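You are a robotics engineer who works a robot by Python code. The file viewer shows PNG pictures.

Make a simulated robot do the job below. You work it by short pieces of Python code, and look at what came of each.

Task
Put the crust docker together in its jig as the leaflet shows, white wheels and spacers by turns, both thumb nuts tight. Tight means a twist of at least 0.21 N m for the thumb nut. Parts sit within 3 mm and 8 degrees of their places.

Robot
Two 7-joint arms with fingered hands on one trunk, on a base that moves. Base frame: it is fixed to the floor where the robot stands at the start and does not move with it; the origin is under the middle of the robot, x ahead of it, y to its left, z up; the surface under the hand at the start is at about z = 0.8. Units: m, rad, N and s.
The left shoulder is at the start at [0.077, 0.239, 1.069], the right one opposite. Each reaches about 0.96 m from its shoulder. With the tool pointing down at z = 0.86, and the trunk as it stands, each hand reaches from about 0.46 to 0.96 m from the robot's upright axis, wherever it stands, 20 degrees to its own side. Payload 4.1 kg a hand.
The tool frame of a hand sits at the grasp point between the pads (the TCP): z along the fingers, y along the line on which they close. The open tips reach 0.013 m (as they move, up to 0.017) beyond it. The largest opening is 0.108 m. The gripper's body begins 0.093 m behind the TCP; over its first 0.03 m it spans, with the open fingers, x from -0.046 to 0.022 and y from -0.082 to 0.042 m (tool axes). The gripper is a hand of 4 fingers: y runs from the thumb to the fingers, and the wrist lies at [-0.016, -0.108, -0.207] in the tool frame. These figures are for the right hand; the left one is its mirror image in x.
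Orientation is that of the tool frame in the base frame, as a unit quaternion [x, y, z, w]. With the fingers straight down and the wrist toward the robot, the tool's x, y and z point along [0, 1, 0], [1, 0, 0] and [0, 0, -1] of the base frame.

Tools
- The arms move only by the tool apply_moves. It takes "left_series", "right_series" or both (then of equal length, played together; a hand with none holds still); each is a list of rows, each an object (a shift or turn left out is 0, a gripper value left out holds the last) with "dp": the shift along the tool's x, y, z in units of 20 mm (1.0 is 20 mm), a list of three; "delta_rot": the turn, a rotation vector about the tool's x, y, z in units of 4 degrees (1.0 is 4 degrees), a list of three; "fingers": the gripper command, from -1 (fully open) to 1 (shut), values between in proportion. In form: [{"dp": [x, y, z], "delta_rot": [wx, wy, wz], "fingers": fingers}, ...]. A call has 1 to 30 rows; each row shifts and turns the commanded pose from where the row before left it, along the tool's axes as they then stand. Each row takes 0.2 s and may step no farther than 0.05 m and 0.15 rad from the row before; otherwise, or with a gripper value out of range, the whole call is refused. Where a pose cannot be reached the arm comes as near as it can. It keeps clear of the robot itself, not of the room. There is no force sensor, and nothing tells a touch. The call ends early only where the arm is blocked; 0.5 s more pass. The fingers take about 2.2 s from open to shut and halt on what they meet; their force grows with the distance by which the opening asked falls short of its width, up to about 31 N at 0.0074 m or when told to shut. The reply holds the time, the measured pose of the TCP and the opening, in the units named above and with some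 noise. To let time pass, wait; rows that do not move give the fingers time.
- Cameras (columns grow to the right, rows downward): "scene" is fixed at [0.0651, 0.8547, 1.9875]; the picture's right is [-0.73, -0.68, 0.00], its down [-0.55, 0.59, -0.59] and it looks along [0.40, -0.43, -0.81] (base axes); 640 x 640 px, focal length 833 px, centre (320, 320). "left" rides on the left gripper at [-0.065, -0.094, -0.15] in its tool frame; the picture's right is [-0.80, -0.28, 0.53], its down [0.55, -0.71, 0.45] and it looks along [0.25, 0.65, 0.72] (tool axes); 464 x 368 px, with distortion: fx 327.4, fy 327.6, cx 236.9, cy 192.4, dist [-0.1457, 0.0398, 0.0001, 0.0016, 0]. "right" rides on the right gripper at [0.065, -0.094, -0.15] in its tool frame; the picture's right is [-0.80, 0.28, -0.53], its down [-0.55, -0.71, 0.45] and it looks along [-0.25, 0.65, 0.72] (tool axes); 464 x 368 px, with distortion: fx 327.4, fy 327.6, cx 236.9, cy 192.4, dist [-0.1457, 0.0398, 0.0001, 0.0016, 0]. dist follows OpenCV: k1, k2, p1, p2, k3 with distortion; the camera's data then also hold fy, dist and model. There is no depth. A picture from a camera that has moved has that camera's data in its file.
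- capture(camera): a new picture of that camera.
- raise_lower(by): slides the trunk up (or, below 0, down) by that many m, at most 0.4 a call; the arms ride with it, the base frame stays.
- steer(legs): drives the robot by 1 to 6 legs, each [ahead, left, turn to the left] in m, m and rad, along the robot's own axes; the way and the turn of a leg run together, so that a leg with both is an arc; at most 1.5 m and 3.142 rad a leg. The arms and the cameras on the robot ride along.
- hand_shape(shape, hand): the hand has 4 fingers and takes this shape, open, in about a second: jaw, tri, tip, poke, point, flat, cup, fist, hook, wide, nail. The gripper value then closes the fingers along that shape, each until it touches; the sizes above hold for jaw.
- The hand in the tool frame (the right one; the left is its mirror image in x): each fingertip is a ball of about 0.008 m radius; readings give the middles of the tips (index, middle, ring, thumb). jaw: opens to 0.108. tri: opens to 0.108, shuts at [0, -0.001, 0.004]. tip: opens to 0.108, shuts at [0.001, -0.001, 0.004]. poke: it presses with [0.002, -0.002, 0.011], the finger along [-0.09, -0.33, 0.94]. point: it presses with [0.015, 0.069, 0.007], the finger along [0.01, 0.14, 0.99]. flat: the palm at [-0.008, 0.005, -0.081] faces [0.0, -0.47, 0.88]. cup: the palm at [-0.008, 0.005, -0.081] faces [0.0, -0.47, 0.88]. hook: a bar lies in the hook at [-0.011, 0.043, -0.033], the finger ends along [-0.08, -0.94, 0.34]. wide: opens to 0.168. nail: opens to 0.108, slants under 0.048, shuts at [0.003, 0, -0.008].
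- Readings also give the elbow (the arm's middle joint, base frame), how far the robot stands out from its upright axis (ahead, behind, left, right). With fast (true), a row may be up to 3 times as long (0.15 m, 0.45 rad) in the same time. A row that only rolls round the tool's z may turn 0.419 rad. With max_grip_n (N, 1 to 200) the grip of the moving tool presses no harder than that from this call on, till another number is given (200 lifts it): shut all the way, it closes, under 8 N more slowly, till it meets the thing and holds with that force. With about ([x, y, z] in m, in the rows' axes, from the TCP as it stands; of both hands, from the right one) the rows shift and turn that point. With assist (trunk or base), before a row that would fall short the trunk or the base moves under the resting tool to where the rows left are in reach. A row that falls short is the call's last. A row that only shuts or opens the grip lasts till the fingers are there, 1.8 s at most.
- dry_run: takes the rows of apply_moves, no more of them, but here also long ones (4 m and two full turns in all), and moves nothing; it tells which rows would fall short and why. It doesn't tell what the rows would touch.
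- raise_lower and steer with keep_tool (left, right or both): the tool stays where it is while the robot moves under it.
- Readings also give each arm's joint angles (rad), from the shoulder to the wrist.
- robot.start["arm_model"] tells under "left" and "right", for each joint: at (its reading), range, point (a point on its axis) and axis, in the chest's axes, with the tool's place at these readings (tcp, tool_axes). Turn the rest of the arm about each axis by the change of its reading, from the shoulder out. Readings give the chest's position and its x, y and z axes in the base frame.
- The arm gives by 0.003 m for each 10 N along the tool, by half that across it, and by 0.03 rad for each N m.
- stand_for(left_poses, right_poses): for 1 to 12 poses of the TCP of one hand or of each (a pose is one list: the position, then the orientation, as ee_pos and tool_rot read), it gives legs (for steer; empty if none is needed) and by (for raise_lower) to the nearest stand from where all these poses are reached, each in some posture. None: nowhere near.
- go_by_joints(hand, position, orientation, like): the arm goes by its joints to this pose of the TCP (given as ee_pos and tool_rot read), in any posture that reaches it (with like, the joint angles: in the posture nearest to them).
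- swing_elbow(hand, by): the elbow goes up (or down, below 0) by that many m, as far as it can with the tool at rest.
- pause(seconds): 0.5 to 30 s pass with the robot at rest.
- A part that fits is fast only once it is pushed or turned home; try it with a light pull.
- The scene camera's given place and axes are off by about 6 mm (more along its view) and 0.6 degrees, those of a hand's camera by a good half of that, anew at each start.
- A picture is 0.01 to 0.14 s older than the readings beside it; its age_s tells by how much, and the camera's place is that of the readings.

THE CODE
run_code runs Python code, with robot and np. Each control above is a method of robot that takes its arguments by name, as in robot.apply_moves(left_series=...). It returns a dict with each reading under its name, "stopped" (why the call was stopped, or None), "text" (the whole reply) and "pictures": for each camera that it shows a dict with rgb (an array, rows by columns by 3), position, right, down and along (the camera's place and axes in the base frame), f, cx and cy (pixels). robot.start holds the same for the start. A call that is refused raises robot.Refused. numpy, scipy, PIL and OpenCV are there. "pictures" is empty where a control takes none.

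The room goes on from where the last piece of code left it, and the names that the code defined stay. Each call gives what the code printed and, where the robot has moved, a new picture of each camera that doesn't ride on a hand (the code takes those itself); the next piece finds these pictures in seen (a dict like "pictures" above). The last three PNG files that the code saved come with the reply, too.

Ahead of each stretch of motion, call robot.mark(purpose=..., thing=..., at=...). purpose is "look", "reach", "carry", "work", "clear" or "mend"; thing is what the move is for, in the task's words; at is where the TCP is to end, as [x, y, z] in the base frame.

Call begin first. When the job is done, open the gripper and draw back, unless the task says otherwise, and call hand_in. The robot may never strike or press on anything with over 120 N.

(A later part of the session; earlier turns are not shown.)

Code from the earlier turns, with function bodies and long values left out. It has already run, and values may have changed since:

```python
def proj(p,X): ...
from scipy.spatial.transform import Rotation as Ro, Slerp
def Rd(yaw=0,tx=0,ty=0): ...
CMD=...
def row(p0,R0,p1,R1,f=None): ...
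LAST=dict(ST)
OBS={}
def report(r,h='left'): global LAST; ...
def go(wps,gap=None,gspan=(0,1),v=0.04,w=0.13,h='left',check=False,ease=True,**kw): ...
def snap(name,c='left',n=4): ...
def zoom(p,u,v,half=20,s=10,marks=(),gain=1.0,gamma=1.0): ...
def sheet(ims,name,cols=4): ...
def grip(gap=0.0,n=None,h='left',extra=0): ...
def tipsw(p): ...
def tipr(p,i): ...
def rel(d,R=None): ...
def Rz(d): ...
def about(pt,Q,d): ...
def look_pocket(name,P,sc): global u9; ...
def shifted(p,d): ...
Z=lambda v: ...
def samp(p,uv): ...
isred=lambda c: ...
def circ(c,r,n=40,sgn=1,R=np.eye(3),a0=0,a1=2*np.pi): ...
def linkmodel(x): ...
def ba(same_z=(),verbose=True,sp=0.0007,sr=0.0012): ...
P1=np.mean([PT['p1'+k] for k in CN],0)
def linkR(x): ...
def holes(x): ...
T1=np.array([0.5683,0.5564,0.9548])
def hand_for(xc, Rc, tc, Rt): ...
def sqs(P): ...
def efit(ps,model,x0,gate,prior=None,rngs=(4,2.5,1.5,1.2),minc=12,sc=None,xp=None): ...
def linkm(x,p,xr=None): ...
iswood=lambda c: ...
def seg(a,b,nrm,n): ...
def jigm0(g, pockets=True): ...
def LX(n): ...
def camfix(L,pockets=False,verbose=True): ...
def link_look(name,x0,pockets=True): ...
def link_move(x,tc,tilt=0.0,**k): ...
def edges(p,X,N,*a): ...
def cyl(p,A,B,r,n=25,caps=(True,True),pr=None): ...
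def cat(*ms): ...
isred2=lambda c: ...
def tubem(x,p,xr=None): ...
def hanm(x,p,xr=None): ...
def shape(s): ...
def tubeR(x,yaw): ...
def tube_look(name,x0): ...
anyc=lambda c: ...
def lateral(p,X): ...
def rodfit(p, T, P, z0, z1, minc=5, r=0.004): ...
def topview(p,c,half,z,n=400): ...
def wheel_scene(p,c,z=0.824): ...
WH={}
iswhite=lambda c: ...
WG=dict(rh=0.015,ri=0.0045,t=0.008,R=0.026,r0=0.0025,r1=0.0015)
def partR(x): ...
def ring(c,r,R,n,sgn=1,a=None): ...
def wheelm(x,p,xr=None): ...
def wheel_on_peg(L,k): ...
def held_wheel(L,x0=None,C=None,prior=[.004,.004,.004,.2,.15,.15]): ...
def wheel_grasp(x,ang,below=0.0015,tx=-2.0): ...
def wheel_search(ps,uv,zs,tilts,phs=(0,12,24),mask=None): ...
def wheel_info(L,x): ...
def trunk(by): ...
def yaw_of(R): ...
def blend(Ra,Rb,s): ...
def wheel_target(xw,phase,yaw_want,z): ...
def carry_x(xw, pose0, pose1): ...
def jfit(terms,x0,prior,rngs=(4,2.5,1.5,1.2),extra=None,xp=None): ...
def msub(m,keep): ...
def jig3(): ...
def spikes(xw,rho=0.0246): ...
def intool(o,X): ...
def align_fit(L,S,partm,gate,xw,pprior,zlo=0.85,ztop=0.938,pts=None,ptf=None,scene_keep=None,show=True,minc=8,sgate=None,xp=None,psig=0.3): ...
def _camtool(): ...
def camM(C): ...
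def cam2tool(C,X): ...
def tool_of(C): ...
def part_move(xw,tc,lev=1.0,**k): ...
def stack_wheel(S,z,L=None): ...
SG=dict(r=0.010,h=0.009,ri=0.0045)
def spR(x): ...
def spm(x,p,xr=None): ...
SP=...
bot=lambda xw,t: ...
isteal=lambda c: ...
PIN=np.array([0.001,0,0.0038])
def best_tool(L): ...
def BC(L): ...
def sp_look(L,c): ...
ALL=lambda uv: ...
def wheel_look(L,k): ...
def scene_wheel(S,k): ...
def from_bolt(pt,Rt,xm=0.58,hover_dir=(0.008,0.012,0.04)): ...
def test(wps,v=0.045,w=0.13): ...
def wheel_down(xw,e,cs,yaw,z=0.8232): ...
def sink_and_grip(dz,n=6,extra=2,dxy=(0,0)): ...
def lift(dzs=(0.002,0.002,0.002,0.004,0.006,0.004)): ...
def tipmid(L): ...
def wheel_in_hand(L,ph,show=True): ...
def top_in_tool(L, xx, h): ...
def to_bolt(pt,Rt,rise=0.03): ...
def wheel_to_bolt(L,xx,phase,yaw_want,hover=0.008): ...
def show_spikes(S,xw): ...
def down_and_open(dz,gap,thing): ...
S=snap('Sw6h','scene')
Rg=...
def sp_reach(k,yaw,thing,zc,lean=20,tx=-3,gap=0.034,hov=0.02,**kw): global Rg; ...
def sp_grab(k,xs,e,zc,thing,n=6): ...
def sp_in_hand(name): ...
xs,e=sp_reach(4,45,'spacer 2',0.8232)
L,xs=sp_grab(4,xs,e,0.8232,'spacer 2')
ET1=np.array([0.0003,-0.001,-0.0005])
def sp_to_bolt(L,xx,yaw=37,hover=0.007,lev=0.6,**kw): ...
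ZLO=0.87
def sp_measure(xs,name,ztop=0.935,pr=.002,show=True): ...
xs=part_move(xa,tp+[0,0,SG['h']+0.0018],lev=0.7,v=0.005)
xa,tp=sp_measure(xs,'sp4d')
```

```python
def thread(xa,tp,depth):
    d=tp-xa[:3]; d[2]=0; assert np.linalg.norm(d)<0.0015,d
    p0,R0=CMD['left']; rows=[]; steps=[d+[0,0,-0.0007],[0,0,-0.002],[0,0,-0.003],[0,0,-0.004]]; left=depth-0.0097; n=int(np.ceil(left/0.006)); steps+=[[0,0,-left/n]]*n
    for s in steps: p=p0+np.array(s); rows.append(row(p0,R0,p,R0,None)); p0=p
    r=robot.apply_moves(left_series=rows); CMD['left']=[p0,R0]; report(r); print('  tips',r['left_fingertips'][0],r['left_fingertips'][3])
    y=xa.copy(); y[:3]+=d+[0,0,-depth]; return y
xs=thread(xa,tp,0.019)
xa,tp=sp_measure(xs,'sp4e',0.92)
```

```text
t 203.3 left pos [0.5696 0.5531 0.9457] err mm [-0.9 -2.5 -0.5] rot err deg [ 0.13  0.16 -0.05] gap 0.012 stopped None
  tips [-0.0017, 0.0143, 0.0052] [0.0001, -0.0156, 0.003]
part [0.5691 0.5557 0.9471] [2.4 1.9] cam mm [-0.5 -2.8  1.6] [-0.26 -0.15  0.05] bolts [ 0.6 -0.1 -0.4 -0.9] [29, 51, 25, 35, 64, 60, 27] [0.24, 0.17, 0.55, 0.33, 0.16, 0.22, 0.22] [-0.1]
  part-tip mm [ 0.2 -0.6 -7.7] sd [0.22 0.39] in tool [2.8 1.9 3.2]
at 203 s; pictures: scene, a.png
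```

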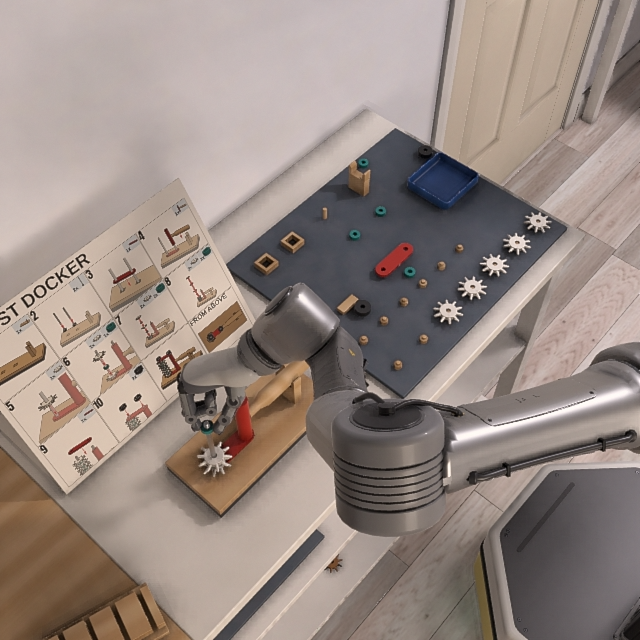

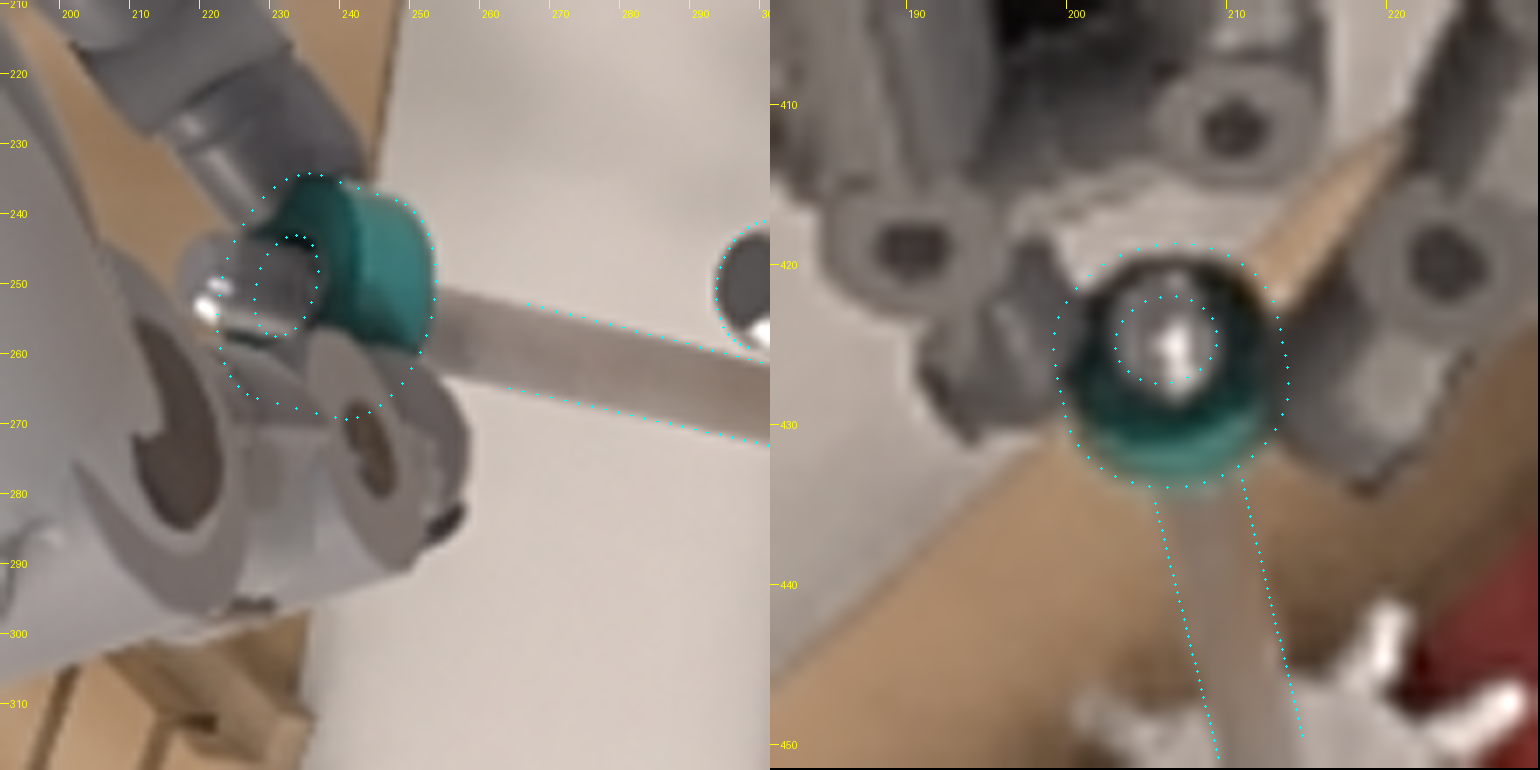

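```python
WS={6:(0.4852,0.1504),5:(0.4869,0.0811),4:(0.4872,0.0103),3:(0.4892,-0.0594),2:(0.489,-0.1292),1:(0.4906,-0.2)}
def wheel_reach(k,dyaw,thing,**kw):
    c=np.array(WS[k])+[0.0003,0.0005]; ph=WH[k][1]; WH[k]=(c,ph)
    robot.mark(purpose='reach',thing=thing,at=[c[0],c[1],0.823])
    Rg=Rd(ph+dyaw,-1,0); pg=np.r_[c+[-0.0008,0.0012],0.823]-Rg@[0.001,0,0]
    go(from_bolt(pg+[0,0,0.018],Rg,**kw),gap=0.052,gspan=(0.3,0.9),v=0.045,w=0.13,check=True)
    L=snap('Lw%da'%k); xw,e=wheel_look(L,k); print(LAST['left_joint angles'])
    assert np.linalg.norm(xw[:2]-c)<0.004 and efit.n[0]>90
    wheel_down(xw,e,WS[k],np.degrees(xw[3])+dyaw,z=0.8228)
    L0=snap('Lw%db'%k); x0,_=wheel_look(L0,k); wheel_info(L0,x0)
    sheet([zoom(L0,235,255,55,8,gamma=.8,marks=[proj(BC(L0),wheelm(x0,BC(L0))[0])]+list(proj(BC(L0),np.array(tipsw(L0))[[0,3]])))],'a.png')
    return x0
down_and_open(0,0.052,'spacer 2')
S=snap('Ssp4f','scene'); sheet([zoom(S,212,445,40,10,gamma=.8)],'b.png')
x0=wheel_reach(5,18,'white wheel 3')
```

```text
t 205.0 left pos [0.5695 0.5532 0.9459] err mm [-1.  -2.4 -0.3] rot err deg [ 0.13  0.16 -0.05] gap 0.0522 stopped None
  tips [[0.0002, 0.033, 0.0046], [0.0103, -0.0037, -0.0508], [0.0266, -0.0087, -0.0599], [0.0025, -0.0344, 0.0032]]
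t 208.5 left pos [0.4875 0.0804 0.8413] err mm [ 0.9 -1.4  0.3] rot err deg [ 0.   -0.06  0.35] gap 0.0527 stopped None
wheel [0.4854 0.0831 0.826 ] -8.7 0.16 [131] cmd-best [-0.9  1.1  0. ]
[1.429, 0.737, -1.979, 2.391, 0.478, -1.546, 2.374]
t 209.7 left pos [0.4856 0.0809 0.8232] err mm [ 0.3 -1.5  0.4] rot err deg [-0.03  0.27  0.48] gap 0.053 stopped None
[[0.0002, 0.033, 0.0046], [0.0103, -0.0037, -0.0508], [0.0266, -0.0087, -0.0599], [0.0025, -0.0344, 0.0032]]
wheel [0.4857 0.0823 0.826 ] -8.7 0.17 [129] cmd-best [-0.2  1.6 -0.3]
mid [0.4857 0.0823 0.8223] normal [-0. -0.  1.] tips in wheel frame [array([31.4,  9.3, -3.3]), array([-33.2,  -9.9,  -2.7])]
low spikes [[0.4746, 0.0603, 0.8223], [0.4638, 0.071, 0.8223], [0.4896, 0.058, 0.8223]]
at 210 s; pictures: scene, b.png, a.png
```

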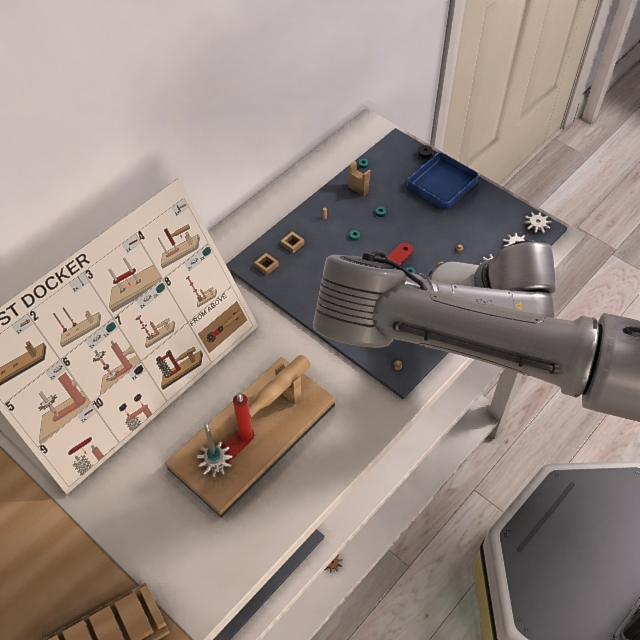

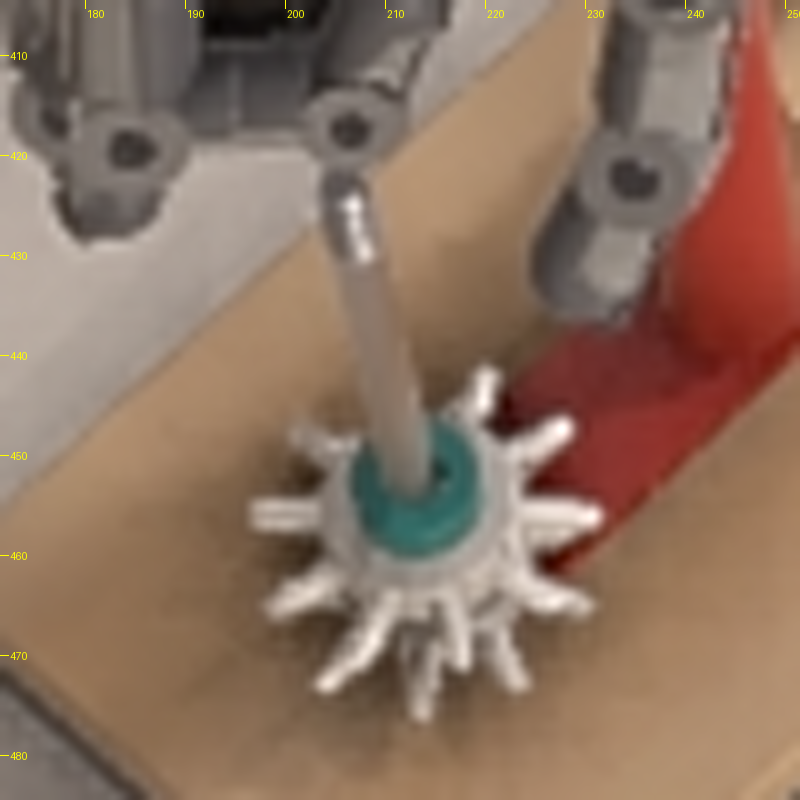

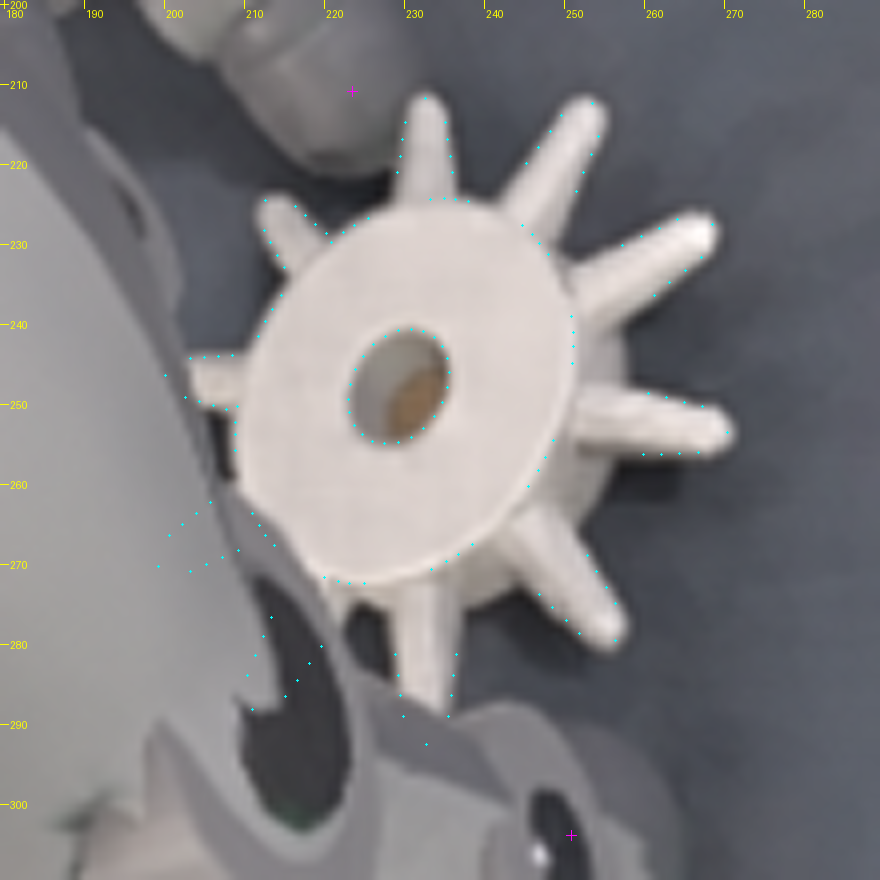

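```python
def wheel_grab(k,x0,thing):
    grip(0.0,n=6,extra=2)
    robot.mark(purpose='carry',thing=thing,at=[0.568,0.556,0.965])
    lift()
    L=snap('Lw%dd'%k); return L,wheel_in_hand(L,np.degrees(x0[3]))
L,x2=wheel_grab(5,x0,'white wheel 3')
```

```text
t 211.6 left pos [0.4875 0.0804 0.8244] err mm [ 2.2 -2.   1.6] rot err deg [ 0.01 -0.22  0.32] gap 0.0143 stopped None
  tips [[0.0004, 0.0197, 0.0065], [0.0103, -0.0037, -0.0508], [0.0266, -0.0087, -0.0599], [0.0018, -0.0274, 0.0037]]
t 213.3 left pos [0.4865 0.0805 0.842 ] err mm [ 1.2 -1.9 -0.8] rot err deg [0.06 0.19 0.32] gap 0.0 stopped None
  tips [0.0004, 0.0197, 0.0065] [0.0013, -0.0258, 0.0067]
held [0.4823 0.0804 0.8451] [-11.2   5.    0.9] 0.09 [96] mid in tool [ 0.4 -3.8  1.2] tipmid [ 0.8 -3.1  6.6] normal in tool [-0.09  0.01 -1.  ]
at 213 s; pictures: scene, b.png
```

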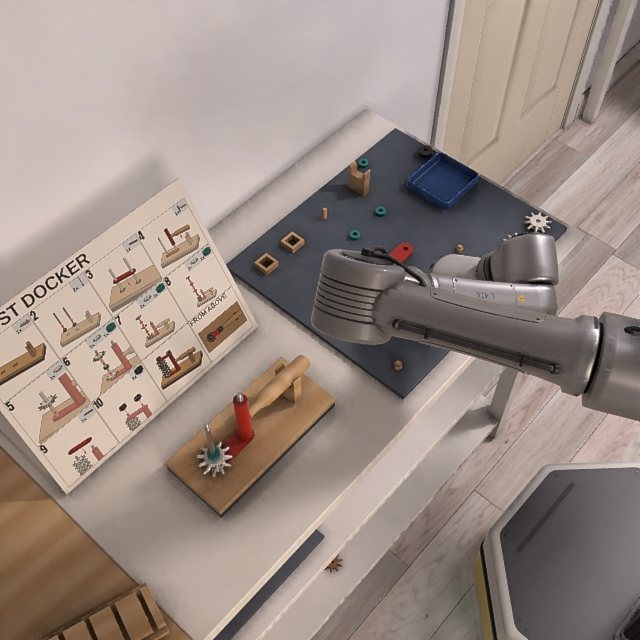

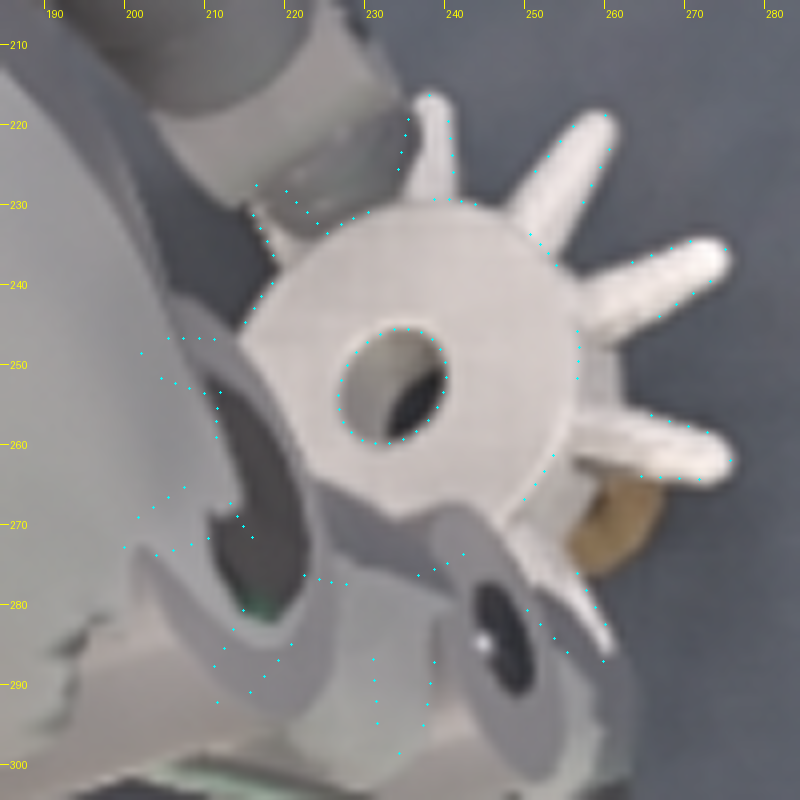

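```python
ET1=np.array([-0.0005,-0.001,0.0])
xw=wheel_to_bolt(L,x2,22,35)
L=snap('Lw5e'); S=snap('Sw5e','scene'); print(LAST['left_fingertips'],LAST['left_joint angles'])
ZLO=0.875
xa,tp=align_fit(L,S,wheelm,iswhite,xw,[.003,.003,.003,.1,.1,.1],zlo=ZLO,ztop=0.935,ymid=0.0018); show_spikes(S,xa)
```

```text
yaw 42.61623967069409 Xt [ 0.0006 -0.003  -0.0013]
t 216.8 left pos [0.5701 0.557  0.9689] err mm [-0.4  0.1 -0.2] rot err deg [ 0.   -0.12  0.1 ] gap 0.0 stopped None
[[-0.0014, 0.017, 0.0065], [0.0103, -0.0032, -0.0633], [0.0271, -0.0045, -0.0697], [0.0017, -0.0247, 0.0053]] [1.518, 1.768, -1.97, 2.087, 0.784, -0.899, 1.81]
part [0.5692 0.5561 0.9692] [19.9  0.5 -0.3] cam mm [1.4 0.1 1. ] [-0.03 -0.19 -0.11] bolts [ 0.2 -0.1  0.5 -0.1] [77, 45, 39, 34, 72, 57] [0.36, 0.45, 0.39, 0.28, 0.11, 0.18] [0.]
  part-tip mm [ 0.7 -0.1 14.4] sd [0.28 0.65] in tool [ 0.4 -2.  -0.3]
[[201.6, 434.3], [212.4, 432.1], [191.8, 430.4], [220.2, 424.8]]
at 217 s; pictures: scene, a.png, b.png
```

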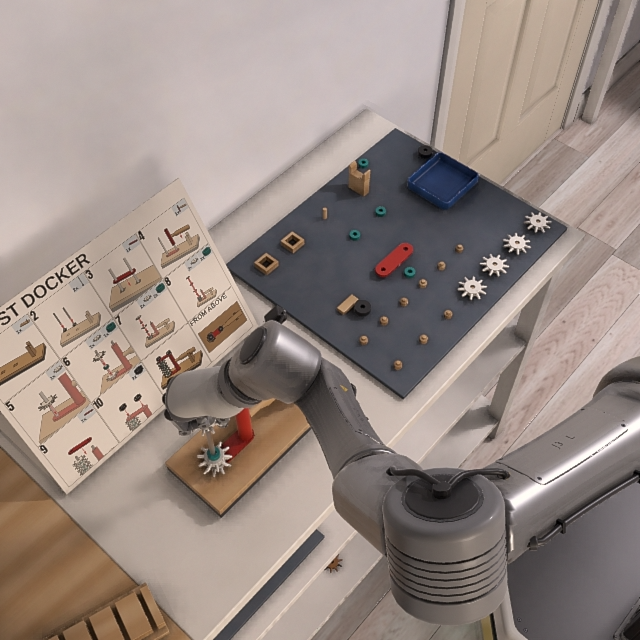

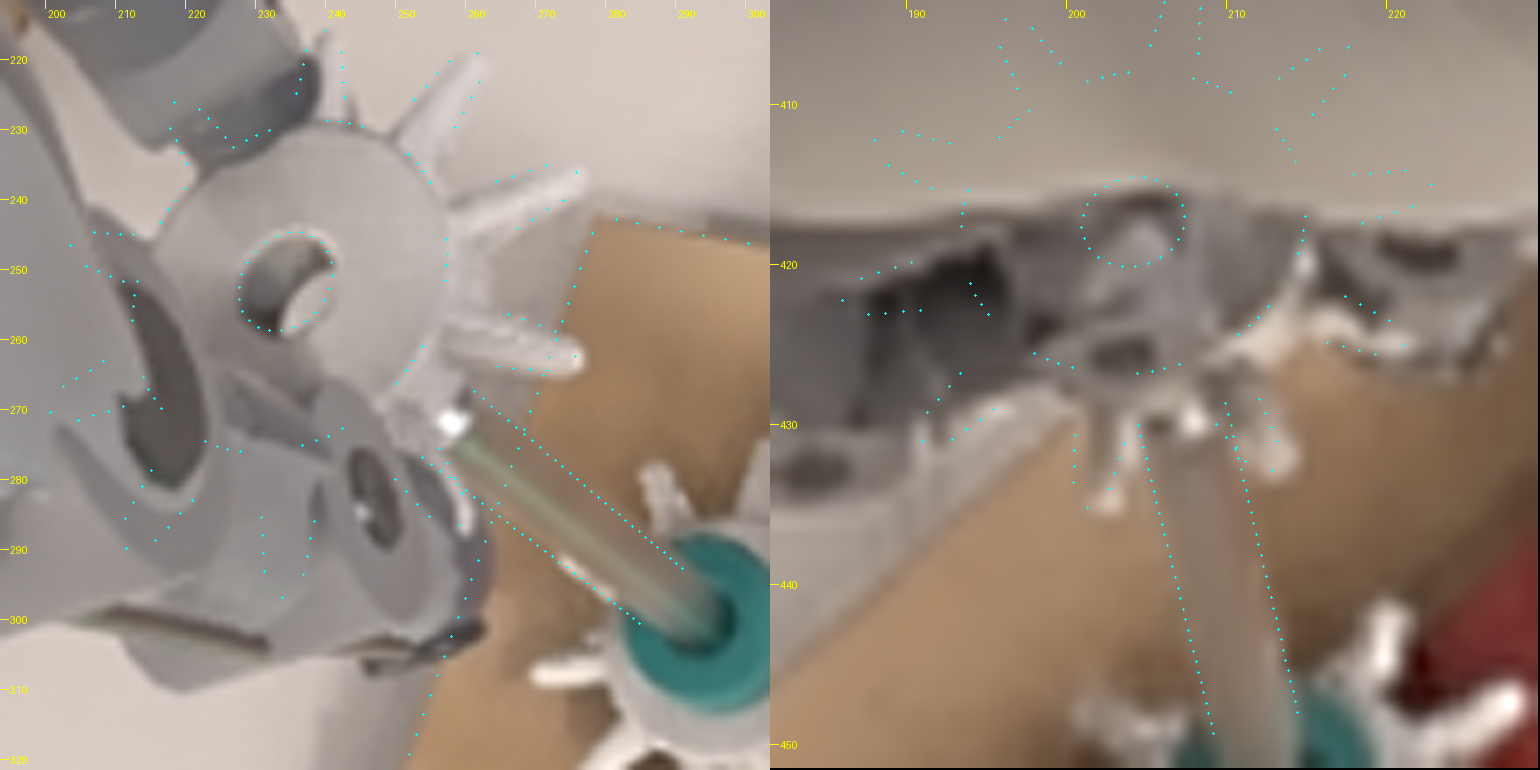

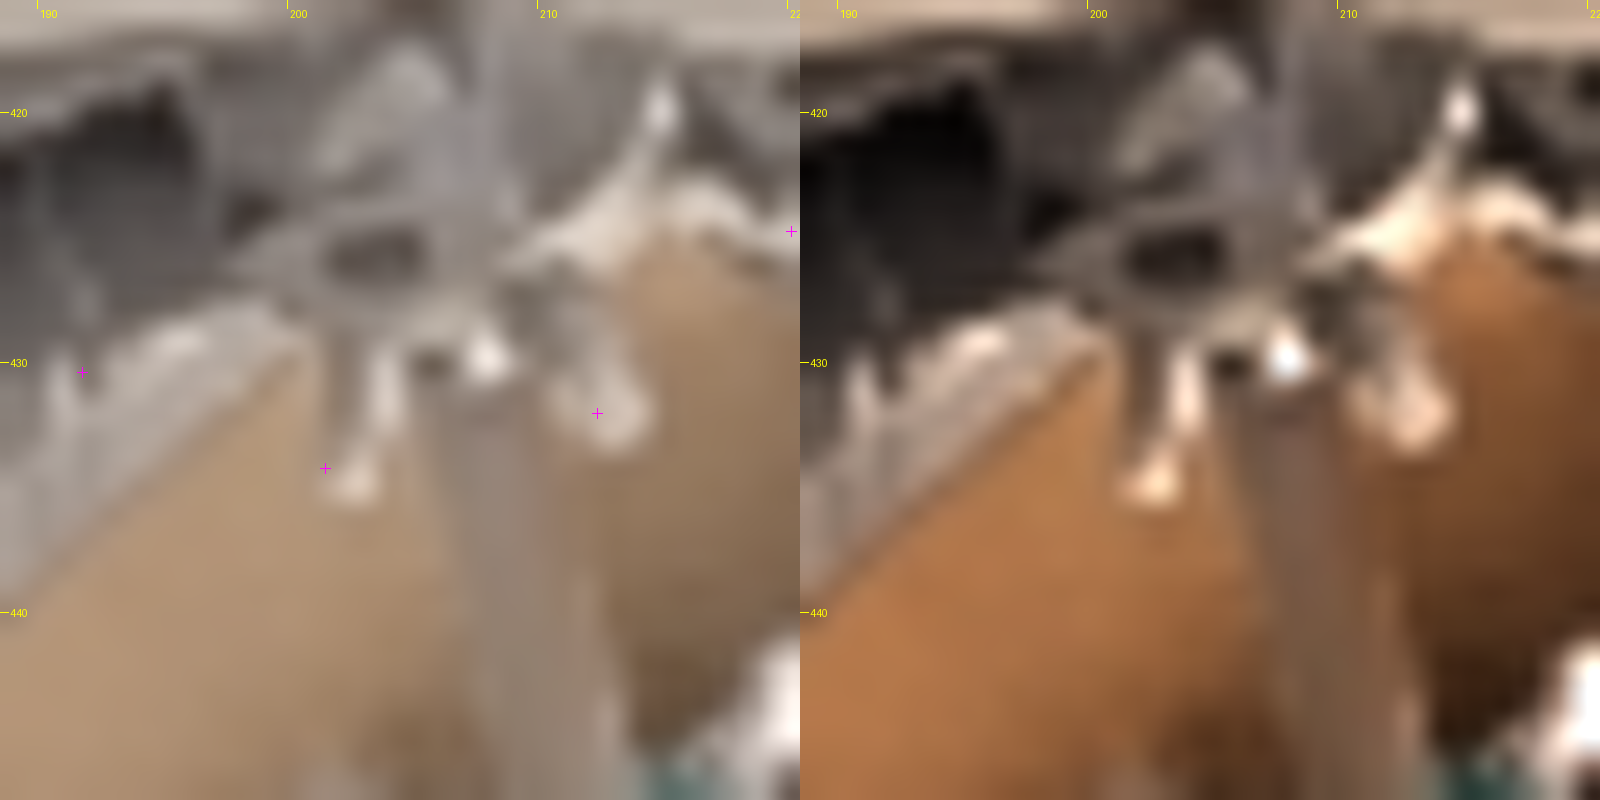

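```python
xw2=xa.copy(); xw2[3]=np.radians(22)
xb,tp=align_fit(L,S,wheelm,iswhite,xw2,[.002,.002,.002,.03,.05,.05],zlo=ZLO,ztop=0.935,pts=[(202.4,434.7),(213.1,432.2)],ptf=spikes,show=False)
x3=part_move(xb,tp+[0,0,WG['t']+0.0018],lev=0.5,v=0.005)
L=snap('Lw5f'); S=snap('Sw5f','scene')
ym=cam2tool(align_fit.C,xb[:3]-partR(xb)[:,2]*0.004)[1]-tipmid(OBS['Lw5e'])[1]; print('ym',ym)
xa,tp=align_fit(L,S,wheelm,iswhite,x3,[.001,.001,.001,.03,.05,.05],zlo=ZLO,ztop=0.93,ymid=ym); show_spikes(S,xa)
```

```text
part [0.5696 0.5567 0.9683] [24.2  0.  -2.2] cam mm [1.6 0.2 1. ] [-0.07 -0.15 -0.14] bolts [ 0.3 -0.2  0.6  0. ] [59, 44, 39, 34, 73, 57] [0.28, 0.44, 0.4, 0.28, 0.1, 0.18] [ 0.   0.2  0.1 -0.2]
  part-tip mm [ 1.   0.5 13.5] sd [0.23 0.39] in tool [ 0.6 -1.5  0.5]
t 217.4 left pos [0.5681 0.5552 0.9647] err mm [-1.4 -1.2 -0. ] rot err deg [ 0.23 -0.17  0.23] gap 0.0 stopped None
ym 0.0023723581118721623
part [0.5678 0.5553 0.964 ] [25.4  2.5 -1.5] cam mm [ 1.   0.7 -0.2] [-0.14 -0.17 -0.12] bolts [ 1.2 -0.3  0.6  0.2] [55, 49, 40, 33, 70, 60] [0.33, 0.62, 0.49, 0.27, 0.11, 0.24] [0.]
  part-tip mm [-1.7 -0.8  9.2] sd [0.26 0.55] in tool [ 0.7 -1.6  1. ]
[[204.6, 436.2], [215.3, 433.3], [194.4, 433.1], [222.3, 425.6]]
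at 217 s; pictures: scene, a.png, b.png
```

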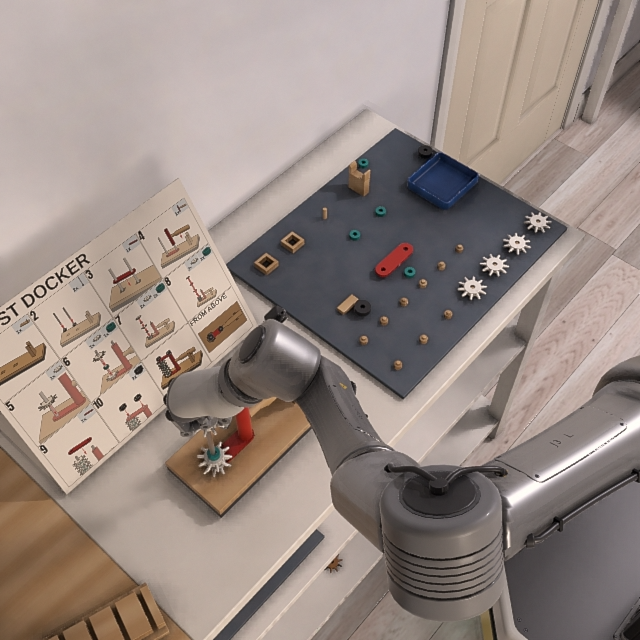

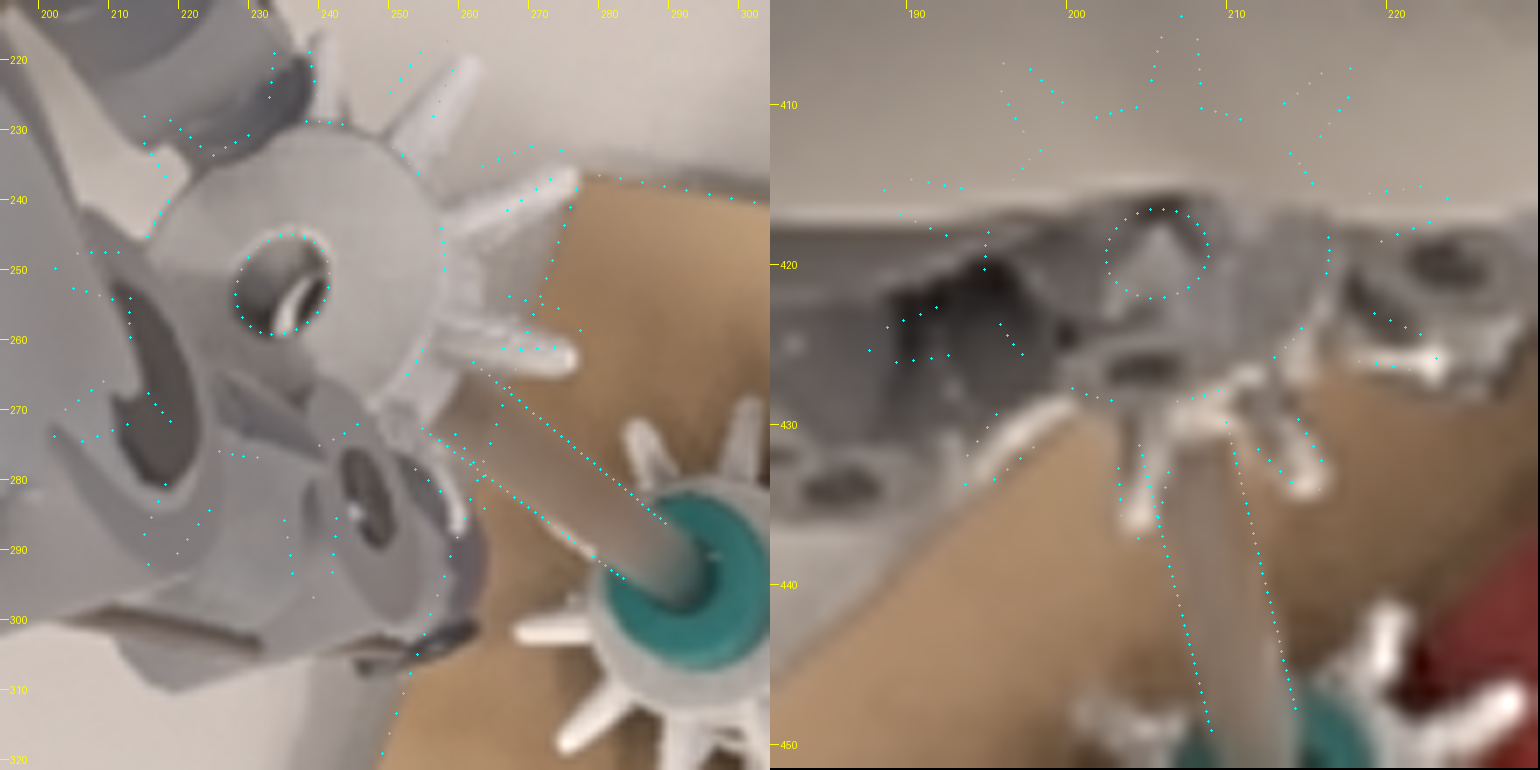

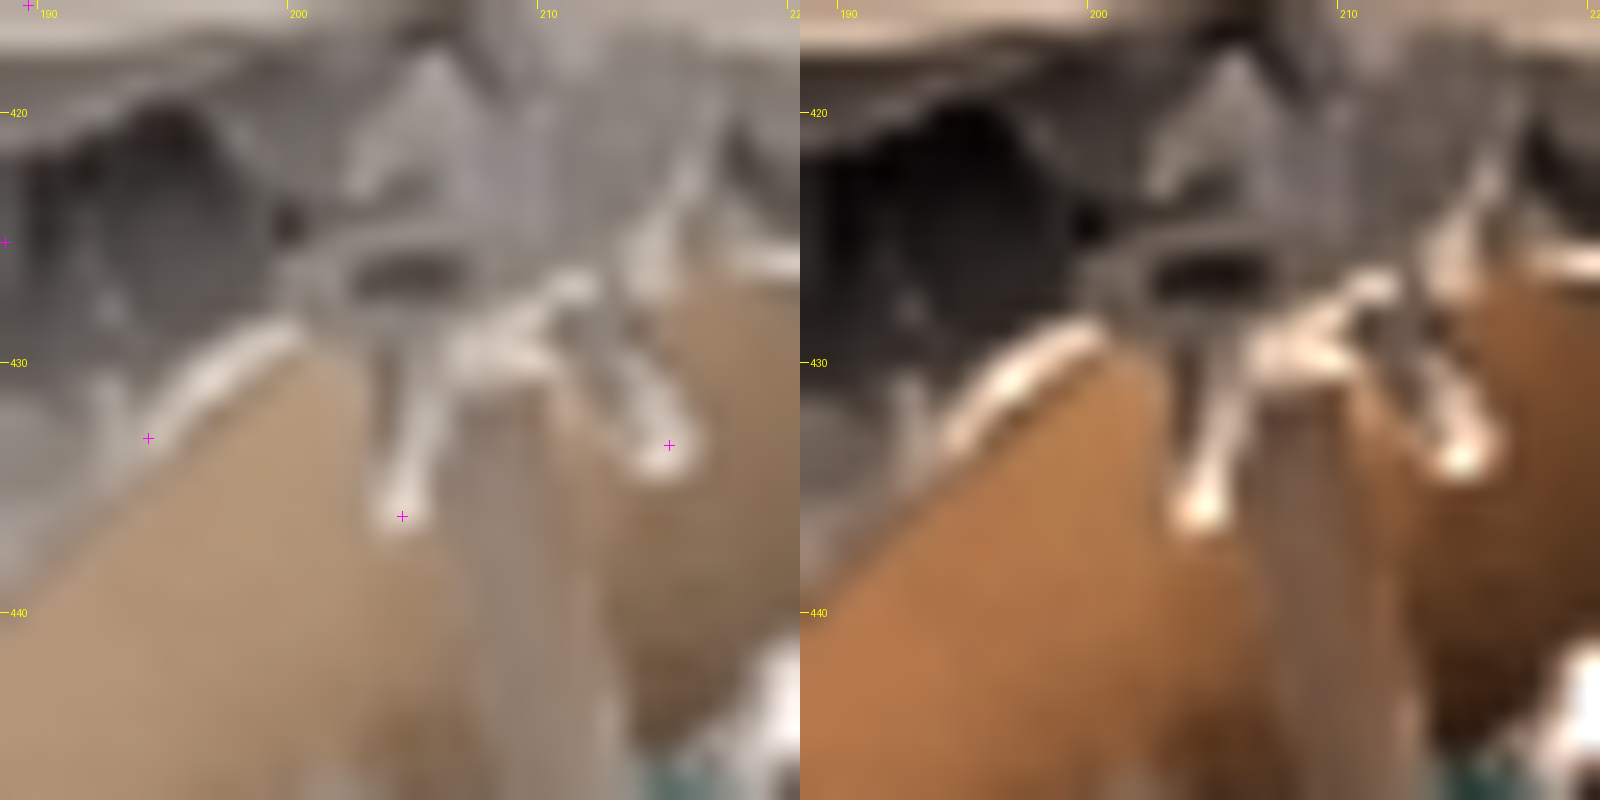

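```python
def wheel_best(L,xw,dps=(-6,-3,0,3,6)):
    C=BC(L); out=[]; edges.inner=True
    # start from the hole's ray
    for dp in dps:
        x0=xw.copy(); x0[3]+=np.radians(dp)
        xx=efit([C],wheelm,x0,iswhite,prior=[.003,.003,.003,.1,.06,.06],rngs=(3,2,1.2),minc=6); out.append((sum(efit.n)/(efit.rms+.12),xx,efit.rms,efit.n))
    out.sort(key=lambda a:-a[0]); print([(round(np.degrees(o[1][3]),1),o[2],o[3]) for o in out]); return out[0][1]
xw=wheel_best(L,xa)
print(xw[:3],np.degrees(xw[3:]))
xb,tp=align_fit(L,S,wheelm,iswhite,xw,[.002,.002,.002,.01,.03,.03],zlo=0.9,ztop=0.93,pts=[(194.5,432.9),(204.5,435.8),(215.0,433.5)],ptf=spikes,minc=6)
C=align_fit.C
sheet([zoom(L,262,272,40,14,gamma=.9,marks=[proj(C,cyl(C,P1+(tp-P1)*0.4,tp,0.004,n=12)[0])])],'b.png')
```

```text
[(np.float64(19.8), 0.31, [82]), (np.float64(19.9), 0.35, [82]), (np.float64(30.1), 0.25, [62]), (np.float64(26.6), 0.26, [59]), (np.float64(26.1), 0.3, [59])]
[0.567  0.5549 0.9641] [19.803   2.476   0.0674]
part [0.5667 0.5545 0.9646] [20.3  0.5  2.3] cam mm [ 0.1 -0.1 -0. ] [ 0.04 -0.47 -0.07] bolts [ 0.4  0.3 -0.2 -0.6] [80, 45, 40, 33, 71, 60] [0.37, 0.54, 0.35, 0.26, 0.15, 0.26] [-0.  -0.5 -0.4  0.1 -0.   0.1]
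  part-tip mm [-2.  -2.2  9.8] sd [0.2  0.31] in tool [ 0.8 -1.8  0.6]
at 217 s; pictures: a.png, b.png
```

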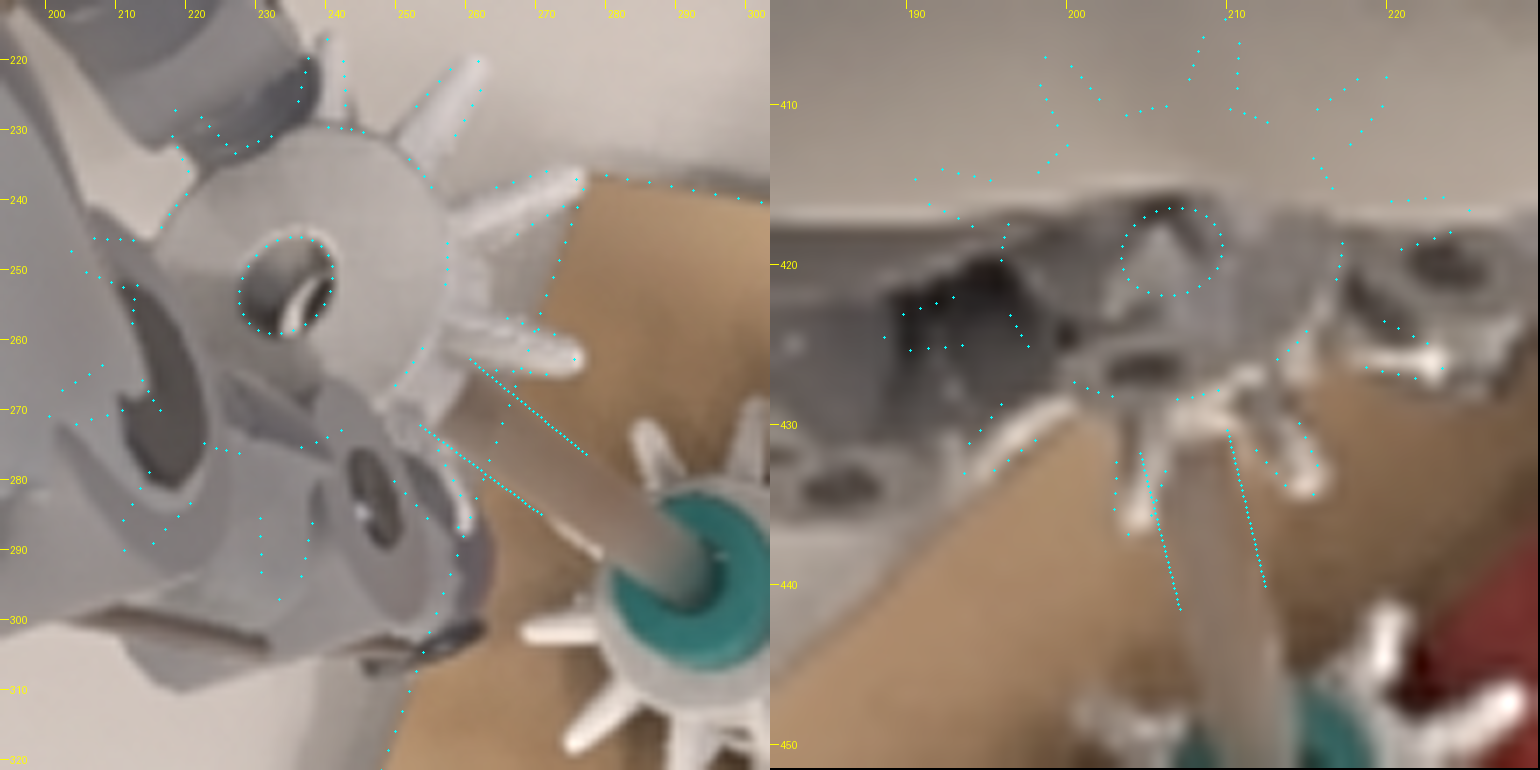

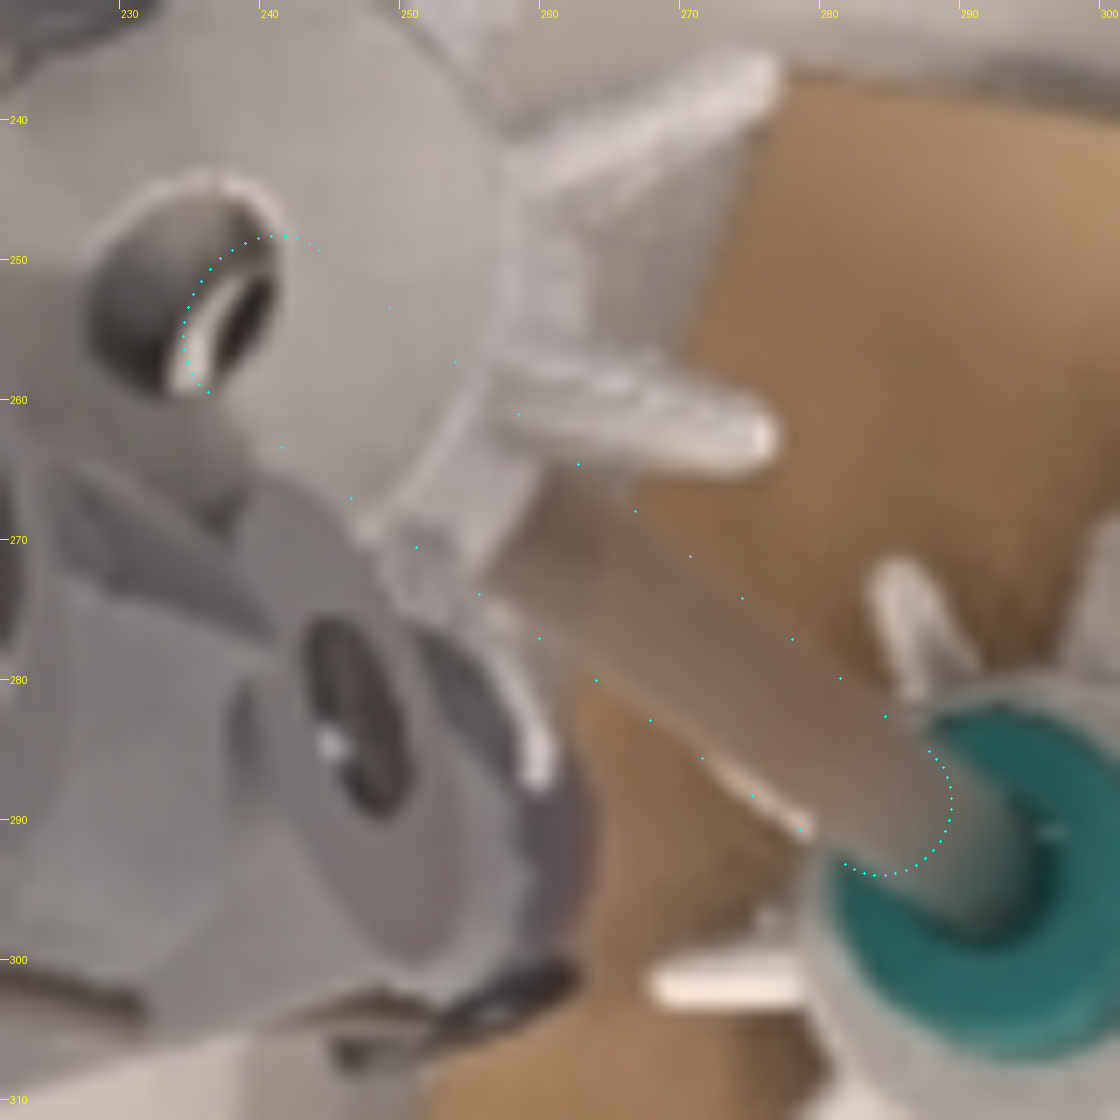

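```python
x3=part_move(xb,tp+[0,0,WG['t']+0.0018],lev=0.3,v=0.005)
L=snap('Lw5g'); S=snap('Sw5g','scene')
xa,tp=align_fit(L,S,wheelm,iswhite,x3,[.001,.001,.001,.01,.03,.03],zlo=0.89,ztop=0.93,ymid=0.0021,minc=6); show_spikes(S,xa)
```

```text
t 217.9 left pos [0.5705 0.5577 0.9628] err mm [-1.  -0.9 -1.3] rot err deg [-0.13  0.49  0.07] gap 0.0 stopped None
part [0.57   0.5572 0.964 ] [20.1  2.6  3.4] cam mm [ 0.9 -0.5  1. ] [-0.13 -0.22 -0.06] bolts [ 0.1 -0.2 -0.3 -0.7] [87, 51, 33, 36, 68, 59] [0.5, 0.37, 0.43, 0.11, 0.12, 0.15] [-0.]
  part-tip mm [1.6 1.  9.2] sd [0.23 0.52] in tool [ 0.3 -1.7  0.6]
[[201.0, 435.7], [211.8, 433.4], [191.3, 432.1], [219.6, 426.4]]
at 218 s; pictures: scene, a.png, b.png
```

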